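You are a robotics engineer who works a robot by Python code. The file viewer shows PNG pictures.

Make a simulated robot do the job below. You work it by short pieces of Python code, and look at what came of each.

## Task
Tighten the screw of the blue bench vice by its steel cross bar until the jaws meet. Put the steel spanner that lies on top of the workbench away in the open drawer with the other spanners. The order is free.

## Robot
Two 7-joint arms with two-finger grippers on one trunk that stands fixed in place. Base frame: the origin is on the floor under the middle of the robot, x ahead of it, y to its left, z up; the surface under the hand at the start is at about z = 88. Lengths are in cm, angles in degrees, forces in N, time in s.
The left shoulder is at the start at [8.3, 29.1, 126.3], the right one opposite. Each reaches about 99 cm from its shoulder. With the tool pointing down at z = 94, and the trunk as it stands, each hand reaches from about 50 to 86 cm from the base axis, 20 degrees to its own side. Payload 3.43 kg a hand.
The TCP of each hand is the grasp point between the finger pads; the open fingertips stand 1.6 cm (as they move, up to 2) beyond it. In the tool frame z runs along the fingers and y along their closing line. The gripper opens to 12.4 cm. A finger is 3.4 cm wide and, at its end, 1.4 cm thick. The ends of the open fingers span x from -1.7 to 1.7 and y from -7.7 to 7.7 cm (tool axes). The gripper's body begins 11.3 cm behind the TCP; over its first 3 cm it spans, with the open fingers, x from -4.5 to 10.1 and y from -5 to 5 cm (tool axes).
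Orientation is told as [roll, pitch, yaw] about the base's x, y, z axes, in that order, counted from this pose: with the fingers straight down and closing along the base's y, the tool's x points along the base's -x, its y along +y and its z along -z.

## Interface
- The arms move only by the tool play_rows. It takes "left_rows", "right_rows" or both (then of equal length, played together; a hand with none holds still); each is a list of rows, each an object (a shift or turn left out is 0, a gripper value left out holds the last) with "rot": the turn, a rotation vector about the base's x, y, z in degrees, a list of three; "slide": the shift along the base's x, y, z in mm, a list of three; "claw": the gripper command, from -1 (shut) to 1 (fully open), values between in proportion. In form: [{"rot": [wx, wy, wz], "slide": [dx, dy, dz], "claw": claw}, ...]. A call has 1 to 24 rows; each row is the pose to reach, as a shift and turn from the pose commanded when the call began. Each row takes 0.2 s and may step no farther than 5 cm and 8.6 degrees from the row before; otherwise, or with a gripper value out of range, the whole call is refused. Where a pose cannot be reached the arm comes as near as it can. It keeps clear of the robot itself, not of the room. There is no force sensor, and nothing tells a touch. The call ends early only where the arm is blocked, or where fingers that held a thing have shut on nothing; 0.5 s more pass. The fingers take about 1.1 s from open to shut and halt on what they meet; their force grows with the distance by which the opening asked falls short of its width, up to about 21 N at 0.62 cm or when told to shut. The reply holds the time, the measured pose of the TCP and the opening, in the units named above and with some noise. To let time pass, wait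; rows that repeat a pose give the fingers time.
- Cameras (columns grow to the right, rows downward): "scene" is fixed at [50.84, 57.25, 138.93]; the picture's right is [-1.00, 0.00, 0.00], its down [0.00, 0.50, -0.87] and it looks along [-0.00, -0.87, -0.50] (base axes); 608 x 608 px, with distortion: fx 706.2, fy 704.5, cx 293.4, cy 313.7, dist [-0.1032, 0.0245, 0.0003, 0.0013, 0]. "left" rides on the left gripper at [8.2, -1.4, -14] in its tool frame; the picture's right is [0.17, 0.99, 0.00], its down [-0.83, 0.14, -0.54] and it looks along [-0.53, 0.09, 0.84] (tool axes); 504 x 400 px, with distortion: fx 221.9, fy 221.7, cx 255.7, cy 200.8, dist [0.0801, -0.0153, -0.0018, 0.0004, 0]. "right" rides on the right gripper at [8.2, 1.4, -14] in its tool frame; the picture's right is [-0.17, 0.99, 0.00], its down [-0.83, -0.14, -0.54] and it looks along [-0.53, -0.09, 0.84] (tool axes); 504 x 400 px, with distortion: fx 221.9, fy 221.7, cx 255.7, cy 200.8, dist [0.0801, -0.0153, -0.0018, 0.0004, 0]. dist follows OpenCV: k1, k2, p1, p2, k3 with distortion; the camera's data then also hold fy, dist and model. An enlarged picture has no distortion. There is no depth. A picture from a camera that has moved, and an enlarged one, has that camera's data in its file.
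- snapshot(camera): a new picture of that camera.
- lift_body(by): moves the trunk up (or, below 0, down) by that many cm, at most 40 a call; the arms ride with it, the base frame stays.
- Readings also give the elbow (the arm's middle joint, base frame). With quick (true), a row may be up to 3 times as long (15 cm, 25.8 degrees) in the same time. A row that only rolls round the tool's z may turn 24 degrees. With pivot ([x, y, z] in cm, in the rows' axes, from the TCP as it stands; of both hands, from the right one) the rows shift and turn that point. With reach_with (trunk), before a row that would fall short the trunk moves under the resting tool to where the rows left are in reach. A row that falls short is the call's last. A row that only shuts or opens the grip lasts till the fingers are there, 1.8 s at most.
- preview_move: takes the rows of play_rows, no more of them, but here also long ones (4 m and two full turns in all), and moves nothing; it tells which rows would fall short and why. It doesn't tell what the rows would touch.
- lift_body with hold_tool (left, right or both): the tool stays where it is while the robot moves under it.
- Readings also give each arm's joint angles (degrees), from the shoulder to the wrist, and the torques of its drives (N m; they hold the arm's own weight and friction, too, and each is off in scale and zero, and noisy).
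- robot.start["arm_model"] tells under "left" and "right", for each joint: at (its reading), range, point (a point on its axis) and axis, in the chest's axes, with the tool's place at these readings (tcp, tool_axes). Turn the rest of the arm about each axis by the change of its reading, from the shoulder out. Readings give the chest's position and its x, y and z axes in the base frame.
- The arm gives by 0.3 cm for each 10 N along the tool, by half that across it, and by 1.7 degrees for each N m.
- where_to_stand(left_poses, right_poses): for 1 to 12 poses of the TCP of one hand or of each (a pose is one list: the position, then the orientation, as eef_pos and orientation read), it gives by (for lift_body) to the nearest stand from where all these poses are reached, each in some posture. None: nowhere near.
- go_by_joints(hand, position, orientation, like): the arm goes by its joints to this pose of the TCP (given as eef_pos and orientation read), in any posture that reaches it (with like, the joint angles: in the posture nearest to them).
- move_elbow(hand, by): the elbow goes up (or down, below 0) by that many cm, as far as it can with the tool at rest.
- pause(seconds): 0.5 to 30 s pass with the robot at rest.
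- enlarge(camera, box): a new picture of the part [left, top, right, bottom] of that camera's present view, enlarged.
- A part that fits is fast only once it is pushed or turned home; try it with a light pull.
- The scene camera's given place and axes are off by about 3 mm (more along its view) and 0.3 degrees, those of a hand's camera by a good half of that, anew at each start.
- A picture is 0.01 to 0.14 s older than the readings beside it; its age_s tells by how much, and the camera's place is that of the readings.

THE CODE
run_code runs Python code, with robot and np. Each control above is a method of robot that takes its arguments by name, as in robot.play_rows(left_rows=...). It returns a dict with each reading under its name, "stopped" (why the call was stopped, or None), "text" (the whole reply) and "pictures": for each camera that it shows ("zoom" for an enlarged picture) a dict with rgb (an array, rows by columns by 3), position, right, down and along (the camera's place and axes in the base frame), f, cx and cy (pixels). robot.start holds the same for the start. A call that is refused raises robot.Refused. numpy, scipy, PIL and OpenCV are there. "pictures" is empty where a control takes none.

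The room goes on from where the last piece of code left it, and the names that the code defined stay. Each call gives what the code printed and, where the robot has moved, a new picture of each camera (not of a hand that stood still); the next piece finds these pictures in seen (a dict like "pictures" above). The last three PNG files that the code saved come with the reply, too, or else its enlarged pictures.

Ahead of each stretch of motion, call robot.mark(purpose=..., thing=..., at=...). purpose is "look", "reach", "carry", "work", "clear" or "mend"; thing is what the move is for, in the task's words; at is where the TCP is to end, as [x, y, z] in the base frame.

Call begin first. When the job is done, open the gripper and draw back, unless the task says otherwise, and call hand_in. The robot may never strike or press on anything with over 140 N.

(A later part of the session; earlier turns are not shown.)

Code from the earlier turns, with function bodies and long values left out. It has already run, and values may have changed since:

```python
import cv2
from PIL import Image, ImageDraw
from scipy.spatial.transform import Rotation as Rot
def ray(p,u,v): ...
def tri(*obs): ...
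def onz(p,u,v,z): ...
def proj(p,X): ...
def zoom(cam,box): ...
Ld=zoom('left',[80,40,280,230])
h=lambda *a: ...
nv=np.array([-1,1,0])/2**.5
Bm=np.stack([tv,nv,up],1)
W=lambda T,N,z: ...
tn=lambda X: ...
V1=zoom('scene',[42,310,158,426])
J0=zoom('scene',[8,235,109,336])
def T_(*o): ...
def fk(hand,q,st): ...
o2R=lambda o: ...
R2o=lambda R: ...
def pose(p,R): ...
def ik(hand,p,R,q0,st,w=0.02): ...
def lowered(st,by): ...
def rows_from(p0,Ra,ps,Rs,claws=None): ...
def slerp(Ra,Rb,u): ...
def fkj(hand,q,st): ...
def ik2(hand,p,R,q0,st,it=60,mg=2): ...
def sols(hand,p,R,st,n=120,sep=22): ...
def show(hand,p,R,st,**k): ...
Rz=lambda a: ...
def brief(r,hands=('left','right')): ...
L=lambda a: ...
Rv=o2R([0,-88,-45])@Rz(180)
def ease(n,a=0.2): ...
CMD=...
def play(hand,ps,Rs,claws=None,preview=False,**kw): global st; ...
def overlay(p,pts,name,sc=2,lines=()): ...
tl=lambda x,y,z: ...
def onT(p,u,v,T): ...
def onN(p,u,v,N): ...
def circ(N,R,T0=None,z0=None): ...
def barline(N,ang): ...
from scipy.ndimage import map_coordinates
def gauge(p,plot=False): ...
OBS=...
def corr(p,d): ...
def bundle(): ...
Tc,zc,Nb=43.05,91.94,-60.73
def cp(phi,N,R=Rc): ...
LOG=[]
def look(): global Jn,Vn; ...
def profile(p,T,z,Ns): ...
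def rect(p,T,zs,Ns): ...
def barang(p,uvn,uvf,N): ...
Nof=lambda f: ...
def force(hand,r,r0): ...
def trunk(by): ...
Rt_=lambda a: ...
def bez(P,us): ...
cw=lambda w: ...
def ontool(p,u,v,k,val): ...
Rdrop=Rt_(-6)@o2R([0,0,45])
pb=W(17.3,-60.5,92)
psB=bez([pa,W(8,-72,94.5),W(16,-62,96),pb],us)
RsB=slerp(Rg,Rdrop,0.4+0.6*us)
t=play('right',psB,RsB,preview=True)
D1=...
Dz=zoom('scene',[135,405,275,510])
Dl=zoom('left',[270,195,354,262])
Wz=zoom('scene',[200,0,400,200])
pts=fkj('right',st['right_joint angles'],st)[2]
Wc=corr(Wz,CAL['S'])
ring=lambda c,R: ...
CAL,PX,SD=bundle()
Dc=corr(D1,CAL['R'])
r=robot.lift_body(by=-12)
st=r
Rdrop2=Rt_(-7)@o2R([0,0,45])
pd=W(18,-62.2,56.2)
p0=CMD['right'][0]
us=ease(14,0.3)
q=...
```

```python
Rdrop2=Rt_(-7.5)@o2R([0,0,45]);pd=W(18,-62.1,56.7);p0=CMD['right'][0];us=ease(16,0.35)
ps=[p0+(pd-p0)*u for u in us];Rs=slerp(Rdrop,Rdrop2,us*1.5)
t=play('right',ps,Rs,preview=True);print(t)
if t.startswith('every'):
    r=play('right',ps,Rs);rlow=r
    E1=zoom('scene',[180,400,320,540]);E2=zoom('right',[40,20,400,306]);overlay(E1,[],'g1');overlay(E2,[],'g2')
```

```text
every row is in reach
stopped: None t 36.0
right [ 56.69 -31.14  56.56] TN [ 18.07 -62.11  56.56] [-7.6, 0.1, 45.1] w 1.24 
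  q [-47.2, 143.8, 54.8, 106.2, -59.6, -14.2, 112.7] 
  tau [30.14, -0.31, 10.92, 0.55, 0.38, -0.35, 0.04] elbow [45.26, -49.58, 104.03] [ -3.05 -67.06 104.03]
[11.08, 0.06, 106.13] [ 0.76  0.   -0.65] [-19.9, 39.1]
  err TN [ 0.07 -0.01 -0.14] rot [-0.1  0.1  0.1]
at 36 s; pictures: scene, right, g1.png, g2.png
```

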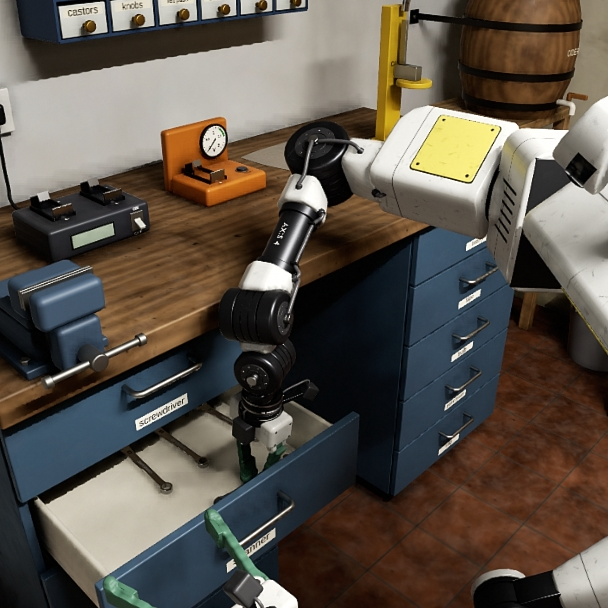

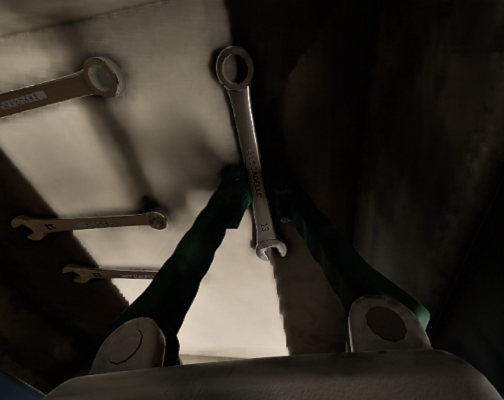

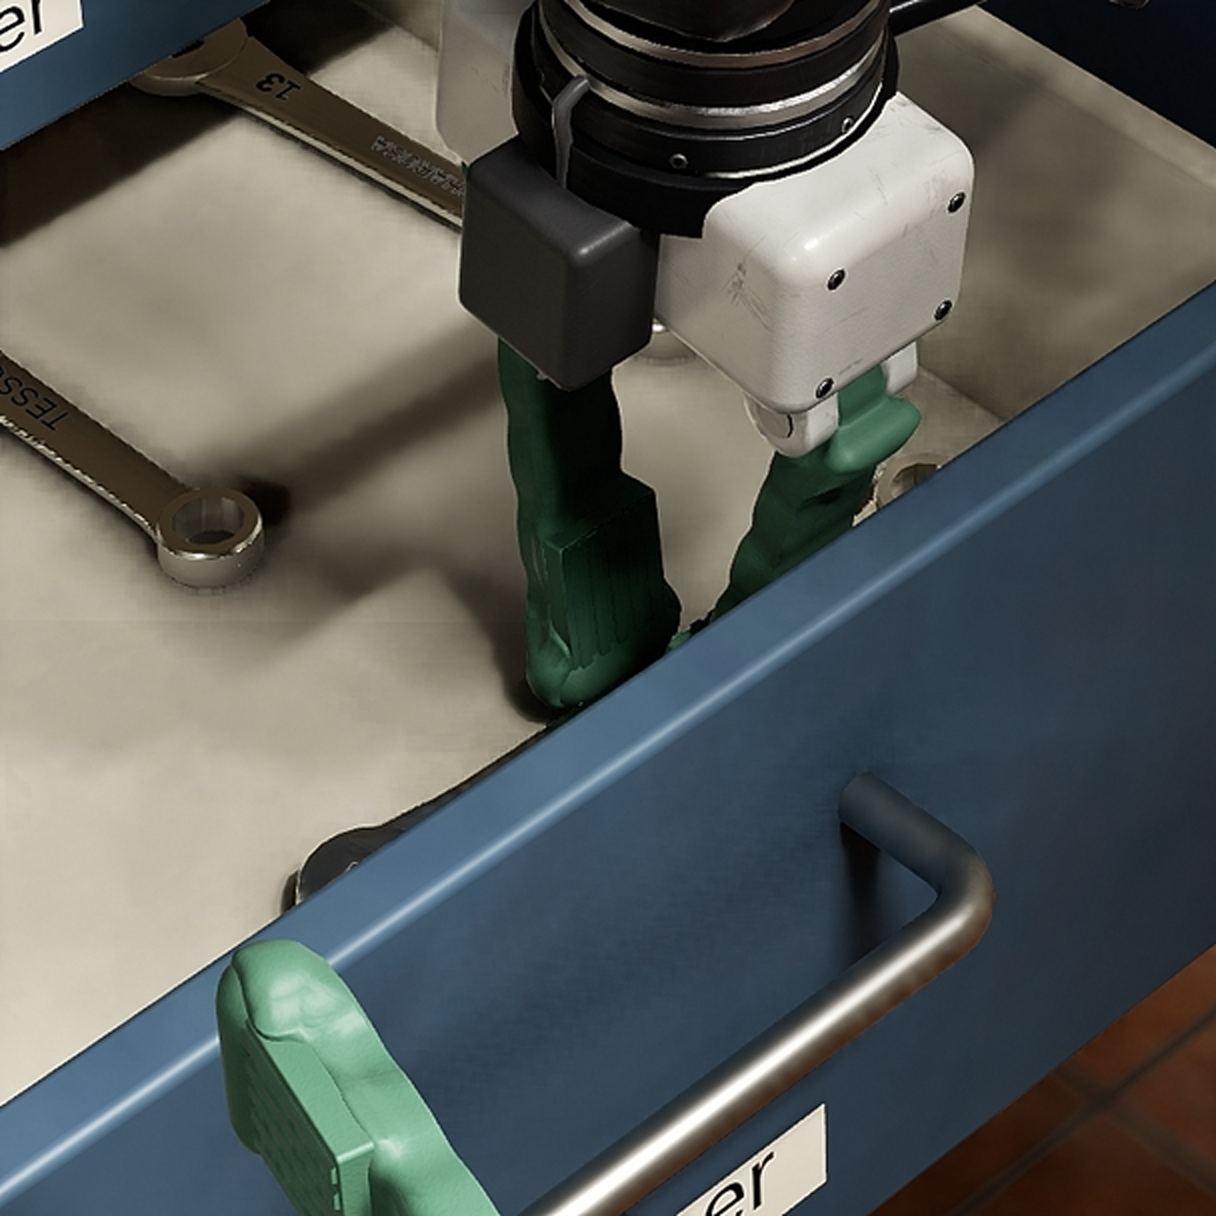

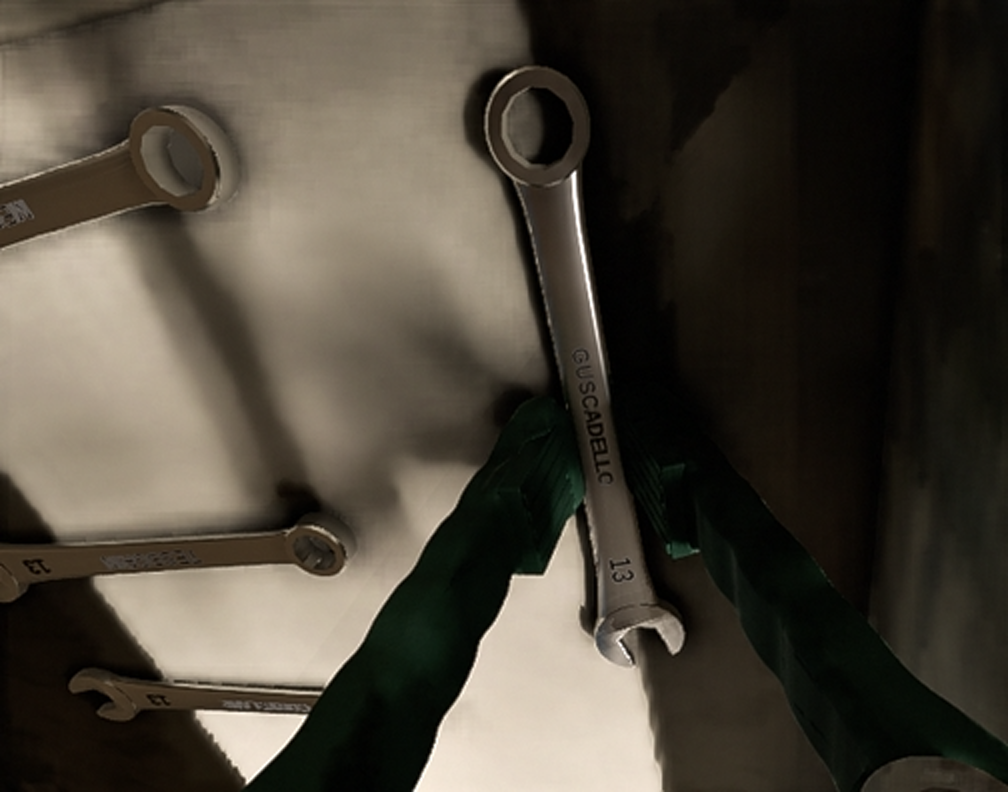

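```python
OBS['r1'].append((E2,'R4',*h(174,160)));OBS['r2'].append((E2,'R4',*h(316,550)))
CAL,PX,SD=bundle()
zf=np.mean([PX[n][2] for n in ('r1','r2','r3')])-0.9;print('floor',zf,[tn(PX[n]) for n in ('r1','r2','r3')])
dz=float(np.clip(56.58-(zf+1.8+0.2),0,0.6));print('dz',dz)
p0=CMD['right'][0];p1=p0-[0,0,dz]
r=play('right',[p0-[0,0,dz*0.7],p1,p1,p1+[0,0,0.1]],Rdrop2,[-1,-1,cw(2.8),cw(2.8)])
print(force('right',r,rlow));E3=zoom('right',[130,20,370,280])
Image.fromarray(cv2.resize((255*(E3['rgb']/255.)**0.55).astype(np.uint8),None,fx=2,fy=2)).save('g1.png')
```

```text
cost 11.127618473712586 238 max 1.2744963383796204
[[ 0.02  0.08  0.17 -0.19  0.19  0.13]
 [ 0.11 -0.05  0.1  -0.04  0.14 -0.05]
 [-0.11  0.1   0.06  0.19 -0.08 -0.08]
 [ 0.02 -0.   -0.01  0.01  0.02  0.  ]
 [ 0.01  0.01 -0.   -0.02  0.04 -0.02]
 [-0.01 -0.    0.02 -0.03  0.01 -0.  ]
 [-0.01 -0.01  0.    0.02 -0.03  0.01]
 [-0.02 -0.01 -0.01  0.05 -0.06 -0.06]
 [ 0.01 -0.01  0.    0.03  0.03  0.02]
 [-0.    0.02  0.01 -0.02 -0.02  0.01]
 [ 0.   -0.    0.    0.01  0.02  0.  ]
 [-0.01  0.01  0.   -0.01 -0.01 -0.  ]] ['L0', 'L1', 'L2', 'L3', 'R0', 'R1', 'R2', 'R3', 'R4']
floor 54.26422071014864 [array([  9.52, -70.98,  55.18]), array([ 20.93, -72.41,  55.18]), array([ 29.33, -71.75,  55.13])]
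dz 0.3157792898513563
stopped: None t 37.3
right [ 56.77 -31.28  56.72] TN [ 18.02 -62.26  56.72] [-7.4, -0.1, 45.0] w 2.74 
  q [-47.2, 143.8, 54.7, 105.9, -59.4, -13.9, 112.4] 
  tau [23.93, 0.42, 9.49, 0.74, 1.13, 0.05, 0.01] elbow [45.26, -49.58, 104.03] [ -3.05 -67.06 104.03]
[11.14, -0.15, 106.07] [ 0.76 -0.   -0.65] [-19.9, 39.1]
  err TN [ 0.02 -0.16  0.24] rot [ 0.1 -0.1  0. ]
(array([  2.46,   1.24, -14.11]), array([-0.4 , -0.38,  0.7 , -0.07, -0.34, -0.07, -0.03]))
at 37 s; pictures: scene, right, g1.png
```

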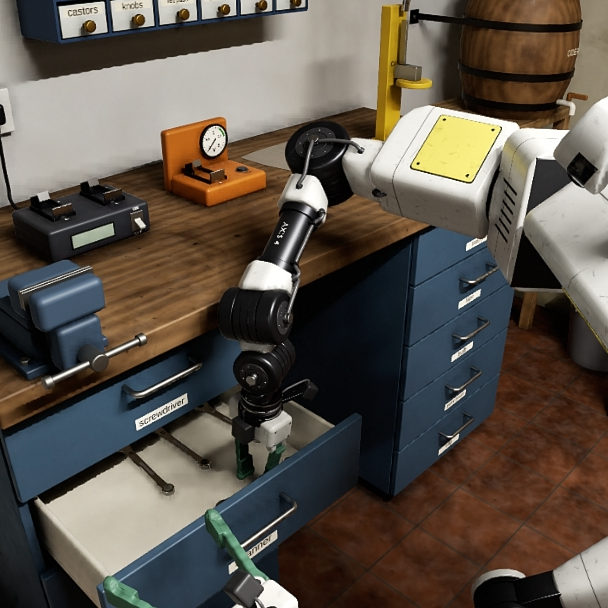

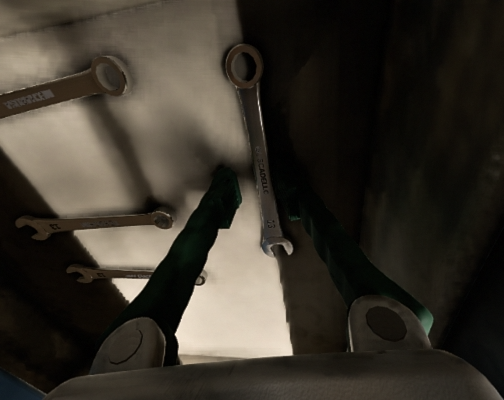

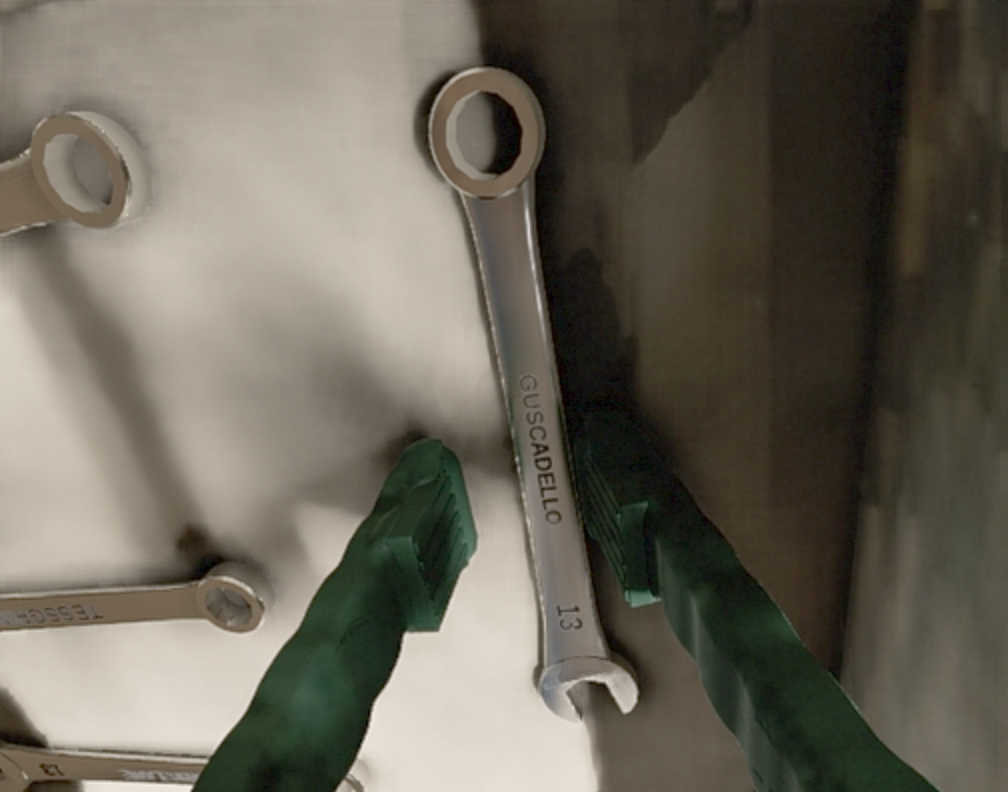

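```python
p0=CMD['right'][0];pe=W(15,-55.5,86);us=ease(16,0.3)
ps=bez([p0,p0+W(0,0.5,12),W(17.5,-60,78),pe],us)
cl=[cw(2.8+9.6*np.clip((p[2]-73)/11,0,1)) for p in ps]
t=play('right',ps,Rdrop2,cl,preview=True);print(t);print(tn(np.array(ps)))
if t.startswith('every'):
    robot.mark(purpose='clear',thing='steel spanner in the open drawer',at=L(pe))
    r=play('right',ps,Rdrop2,cl);look();E4=zoom('right',[100,0,400,300])
```

```text
every row is in reach
[[ 18.   -62.07  57.11]
 [ 18.   -62.02  58.24]
 [ 17.98 -61.92  59.89]
 [ 17.96 -61.77  62.04]
 [ 17.9  -61.55  64.48]
 [ 17.81 -61.27  66.92]
 [ 17.69 -60.92  69.35]
 [ 17.52 -60.5   71.76]
 [ 17.3  -59.99  74.15]
 [ 17.02 -59.38  76.51]
 [ 16.67 -58.66  78.84]
 [ 16.25 -57.83  81.11]
 [ 15.82 -57.    83.05]
 [ 15.44 -56.3   84.5 ]
 [ 15.16 -55.79  85.47]
 [ 15.   -55.5   86.  ]]
stopped: None t 41.0
right [ 49.95 -28.78  85.96] TN [ 14.97 -55.67  85.96] [-7.5, 0.1, 45.0] w 12.42 
  q [-5.8, 141.0, 60.9, 131.7, -73.6, 19.3, 131.7] 
  tau [21.52, 3.46, 10.35, -3.43, 0.18, -0.33, 0.05] elbow [36.44, -50.94, 125.55] [-10.25 -61.79 125.55]
[11.12, 0.04, 105.79] [ 0.76 -0.   -0.65] [-19.9, 39.1]
  err TN [-0.03 -0.17 -0.04] rot [-0.   0.1 -0. ]
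edges [-69.494, -68.886] dist [0.608]
at 41 s; pictures: scene, right, 098_zoom.png, 099_zoom.png, 100_zoom.png
```

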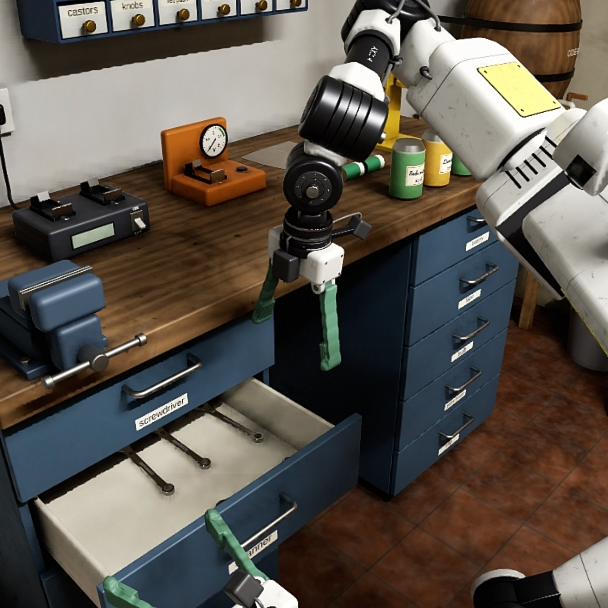

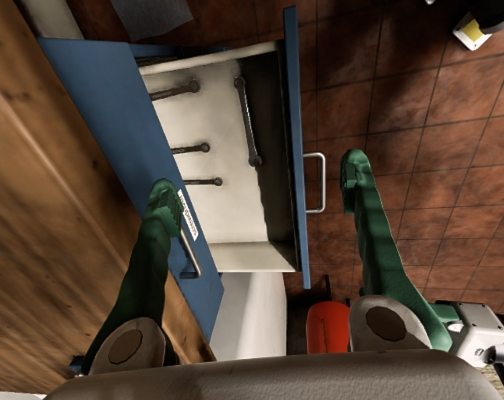

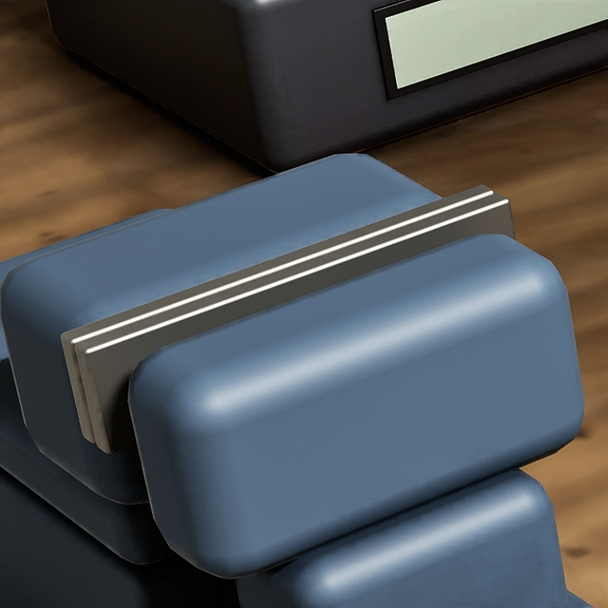

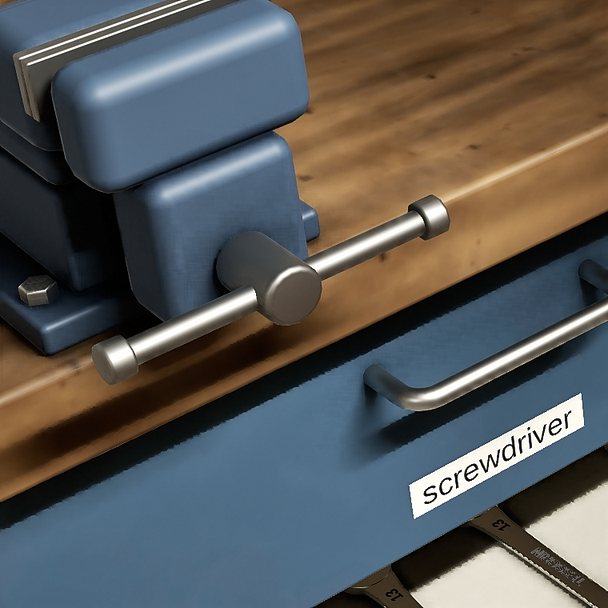

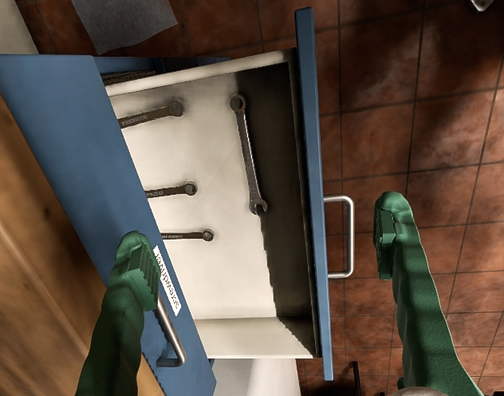

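```python
import glob,os
fs={n:glob.glob('/workdir/**/'+n,recursive=True) for n in ('049_zoom.png','057_zoom.png','099_zoom.png','048_zoom.png','056_zoom.png','098_zoom.png')};print(fs)
def ld(n): return cv2.GaussianBlur(np.array(Image.open(fs[n][0]).convert('L')).astype(np.float32),(0,0),1.0)
def shift(a,b,box):
    x0,y0,x1,y1=box;gy,gx=np.gradient((a+b)/2);sl=np.s_[y0:y1,x0:x1]
    M=np.stack([gx[sl].ravel(),gy[sl].ravel(),a[sl].ravel(),np.ones(a[sl].size)],1);return np.linalg.lstsq(M,(a-b)[sl].ravel(),rcond=None)[0][:2].round(3).tolist()
if all(fs.values()):
    for n1,n2 in (('049_zoom.png','057_zoom.png'),('057_zoom.png','099_zoom.png')):
        a,b=ld(n1),ld(n2);print(n1,n2,'far knob',shift(a,b,(405,192,452,240)),'near knob',shift(a,b,(88,334,128,386)),'jaw',shift(a,b,(220,0,320,120)),'bolt',shift(a,b,(10,270,60,310)))
a1=np.radians(1);print('px per deg',proj(Vn,W(Tc-6.5,-61.6,zc-6.5*a1))-proj(Vn,W(Tc-6.5,-61.6,zc)))
print('drawer front now',tn(onz(corr(E4,CAL['R']),312,8,66.6)),'was',tn(PX['d1']))
```

```text
{'049_zoom.png': ['/workdir/runs/start0/pics/049_zoom.png'], '057_zoom.png': ['/workdir/runs/start0/pics/057_zoom.png'], '099_zoom.png': ['/workdir/runs/start0/pics/099_zoom.png'], '048_zoom.png': ['/workdir/runs/start0/pics/048_zoom.png'], '056_zoom.png': ['/workdir/runs/start0/pics/056_zoom.png'], '098_zoom.png': ['/workdir/runs/start0/pics/098_zoom.png']}
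049_zoom.png 057_zoom.png far knob [-0.015, -0.01] near knob [0.074, 0.107] jaw [-0.003, 0.007] bolt [0.002, 0.001]
057_zoom.png 099_zoom.png far knob [-0.0, 0.016] near knob [-0.006, 0.018] jaw [0.003, 0.264] bolt [0.007, -0.001]
px per deg [[0.31 2.51]]
drawer front now [  3.25 -51.89  66.6 ] was [  3.37 -52.39  66.58]
at 41 s; pictures: none, as the robot has not moved
```

```python
V1e=zoom('scene',[36,308,152,424])
def strip(p,N):
    p=corr(p,CAL['S']);Ts=np.arange(35.6,50.6,0.0125);zs=np.arange(93.4,90.4,-0.0125)
    TT,ZZ=np.meshgrid(Ts,zs);X=np.stack([TT,np.full_like(TT,N),ZZ],-1).reshape(-1,3)@Bm.T;uv=proj(p,X)
    return np.stack([map_coordinates(p['rgb'][...,c].astype(float),[uv[:,1],uv[:,0]],order=3).reshape(TT.shape) for c in range(3)],-1),Ts,zs
ims=[]
for p,N in ((V1,Nb),(V1e,Nb-0.9)):
    im,Ts,zs=strip(p,N);ims.append(im);g=im.mean(2)
    sel=((Ts>37.6)&(Ts<40.6))|((Ts>45.2)&(Ts<48.5));w=np.clip(g-0.75*g.max(0),0,None);zz=(w*zs[:,None]).sum(0)/w.sum(0)
    k=np.polyfit(Ts[sel],zz[sel],1);print('highlight slope deg',round(float(np.degrees(k[0])),3),'z',round(float(np.polyval(k,43)),3),'rms',round(float(np.std(zz[sel]-np.polyval(k,Ts[sel]))),4))
Image.fromarray(np.clip(np.vstack(ims),0,255).astype(np.uint8)).save('g1.png')
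Je=zoom('scene',[8,235,109,336]);Ns=np.arange(-69.6,-66.6,0.005);zs=np.arange(101,98,-0.005)
Image.fromarray(np.hstack([rect(corr(J0,CAL['S']),47.83,zs,Ns),rect(corr(Je,CAL['S']),47.83,zs,Ns)])).save('g2.png')
print(LOG[-1][1]['left_orientation'], tn(np.degrees(Rot.from_matrix(fkj('left',LOG[-1][1]['left_joint angles'],LOG[-1][1])[1]@Rv.T).as_rotvec())))
```

```text
highlight slope deg -0.035 z 91.962 rms 0.0009
highlight slope deg -0.023 z 91.963 rms 0.0006
[0.1, 86.8, 134.7] [ 1.2  -0.01 -0.45]
at 41 s; pictures: g1.png, g2.png
```

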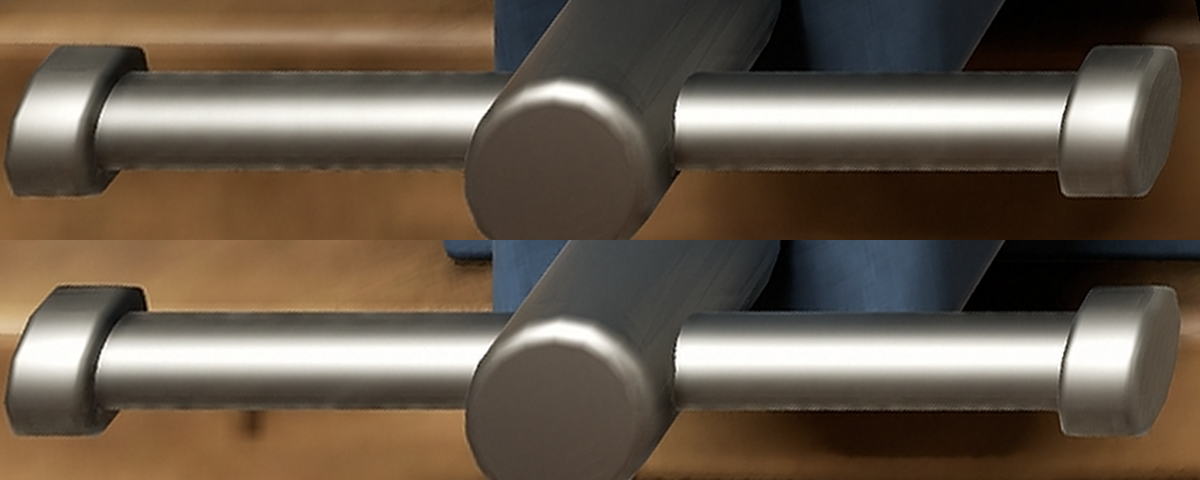

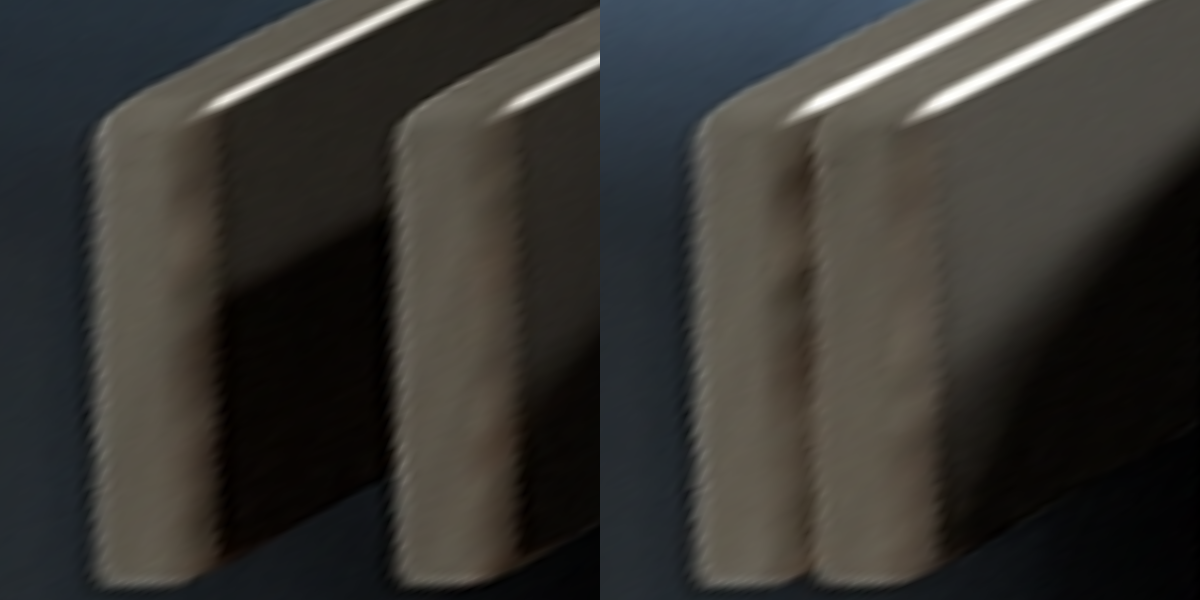

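Request:
hand_in()

```text
Handed in.
```

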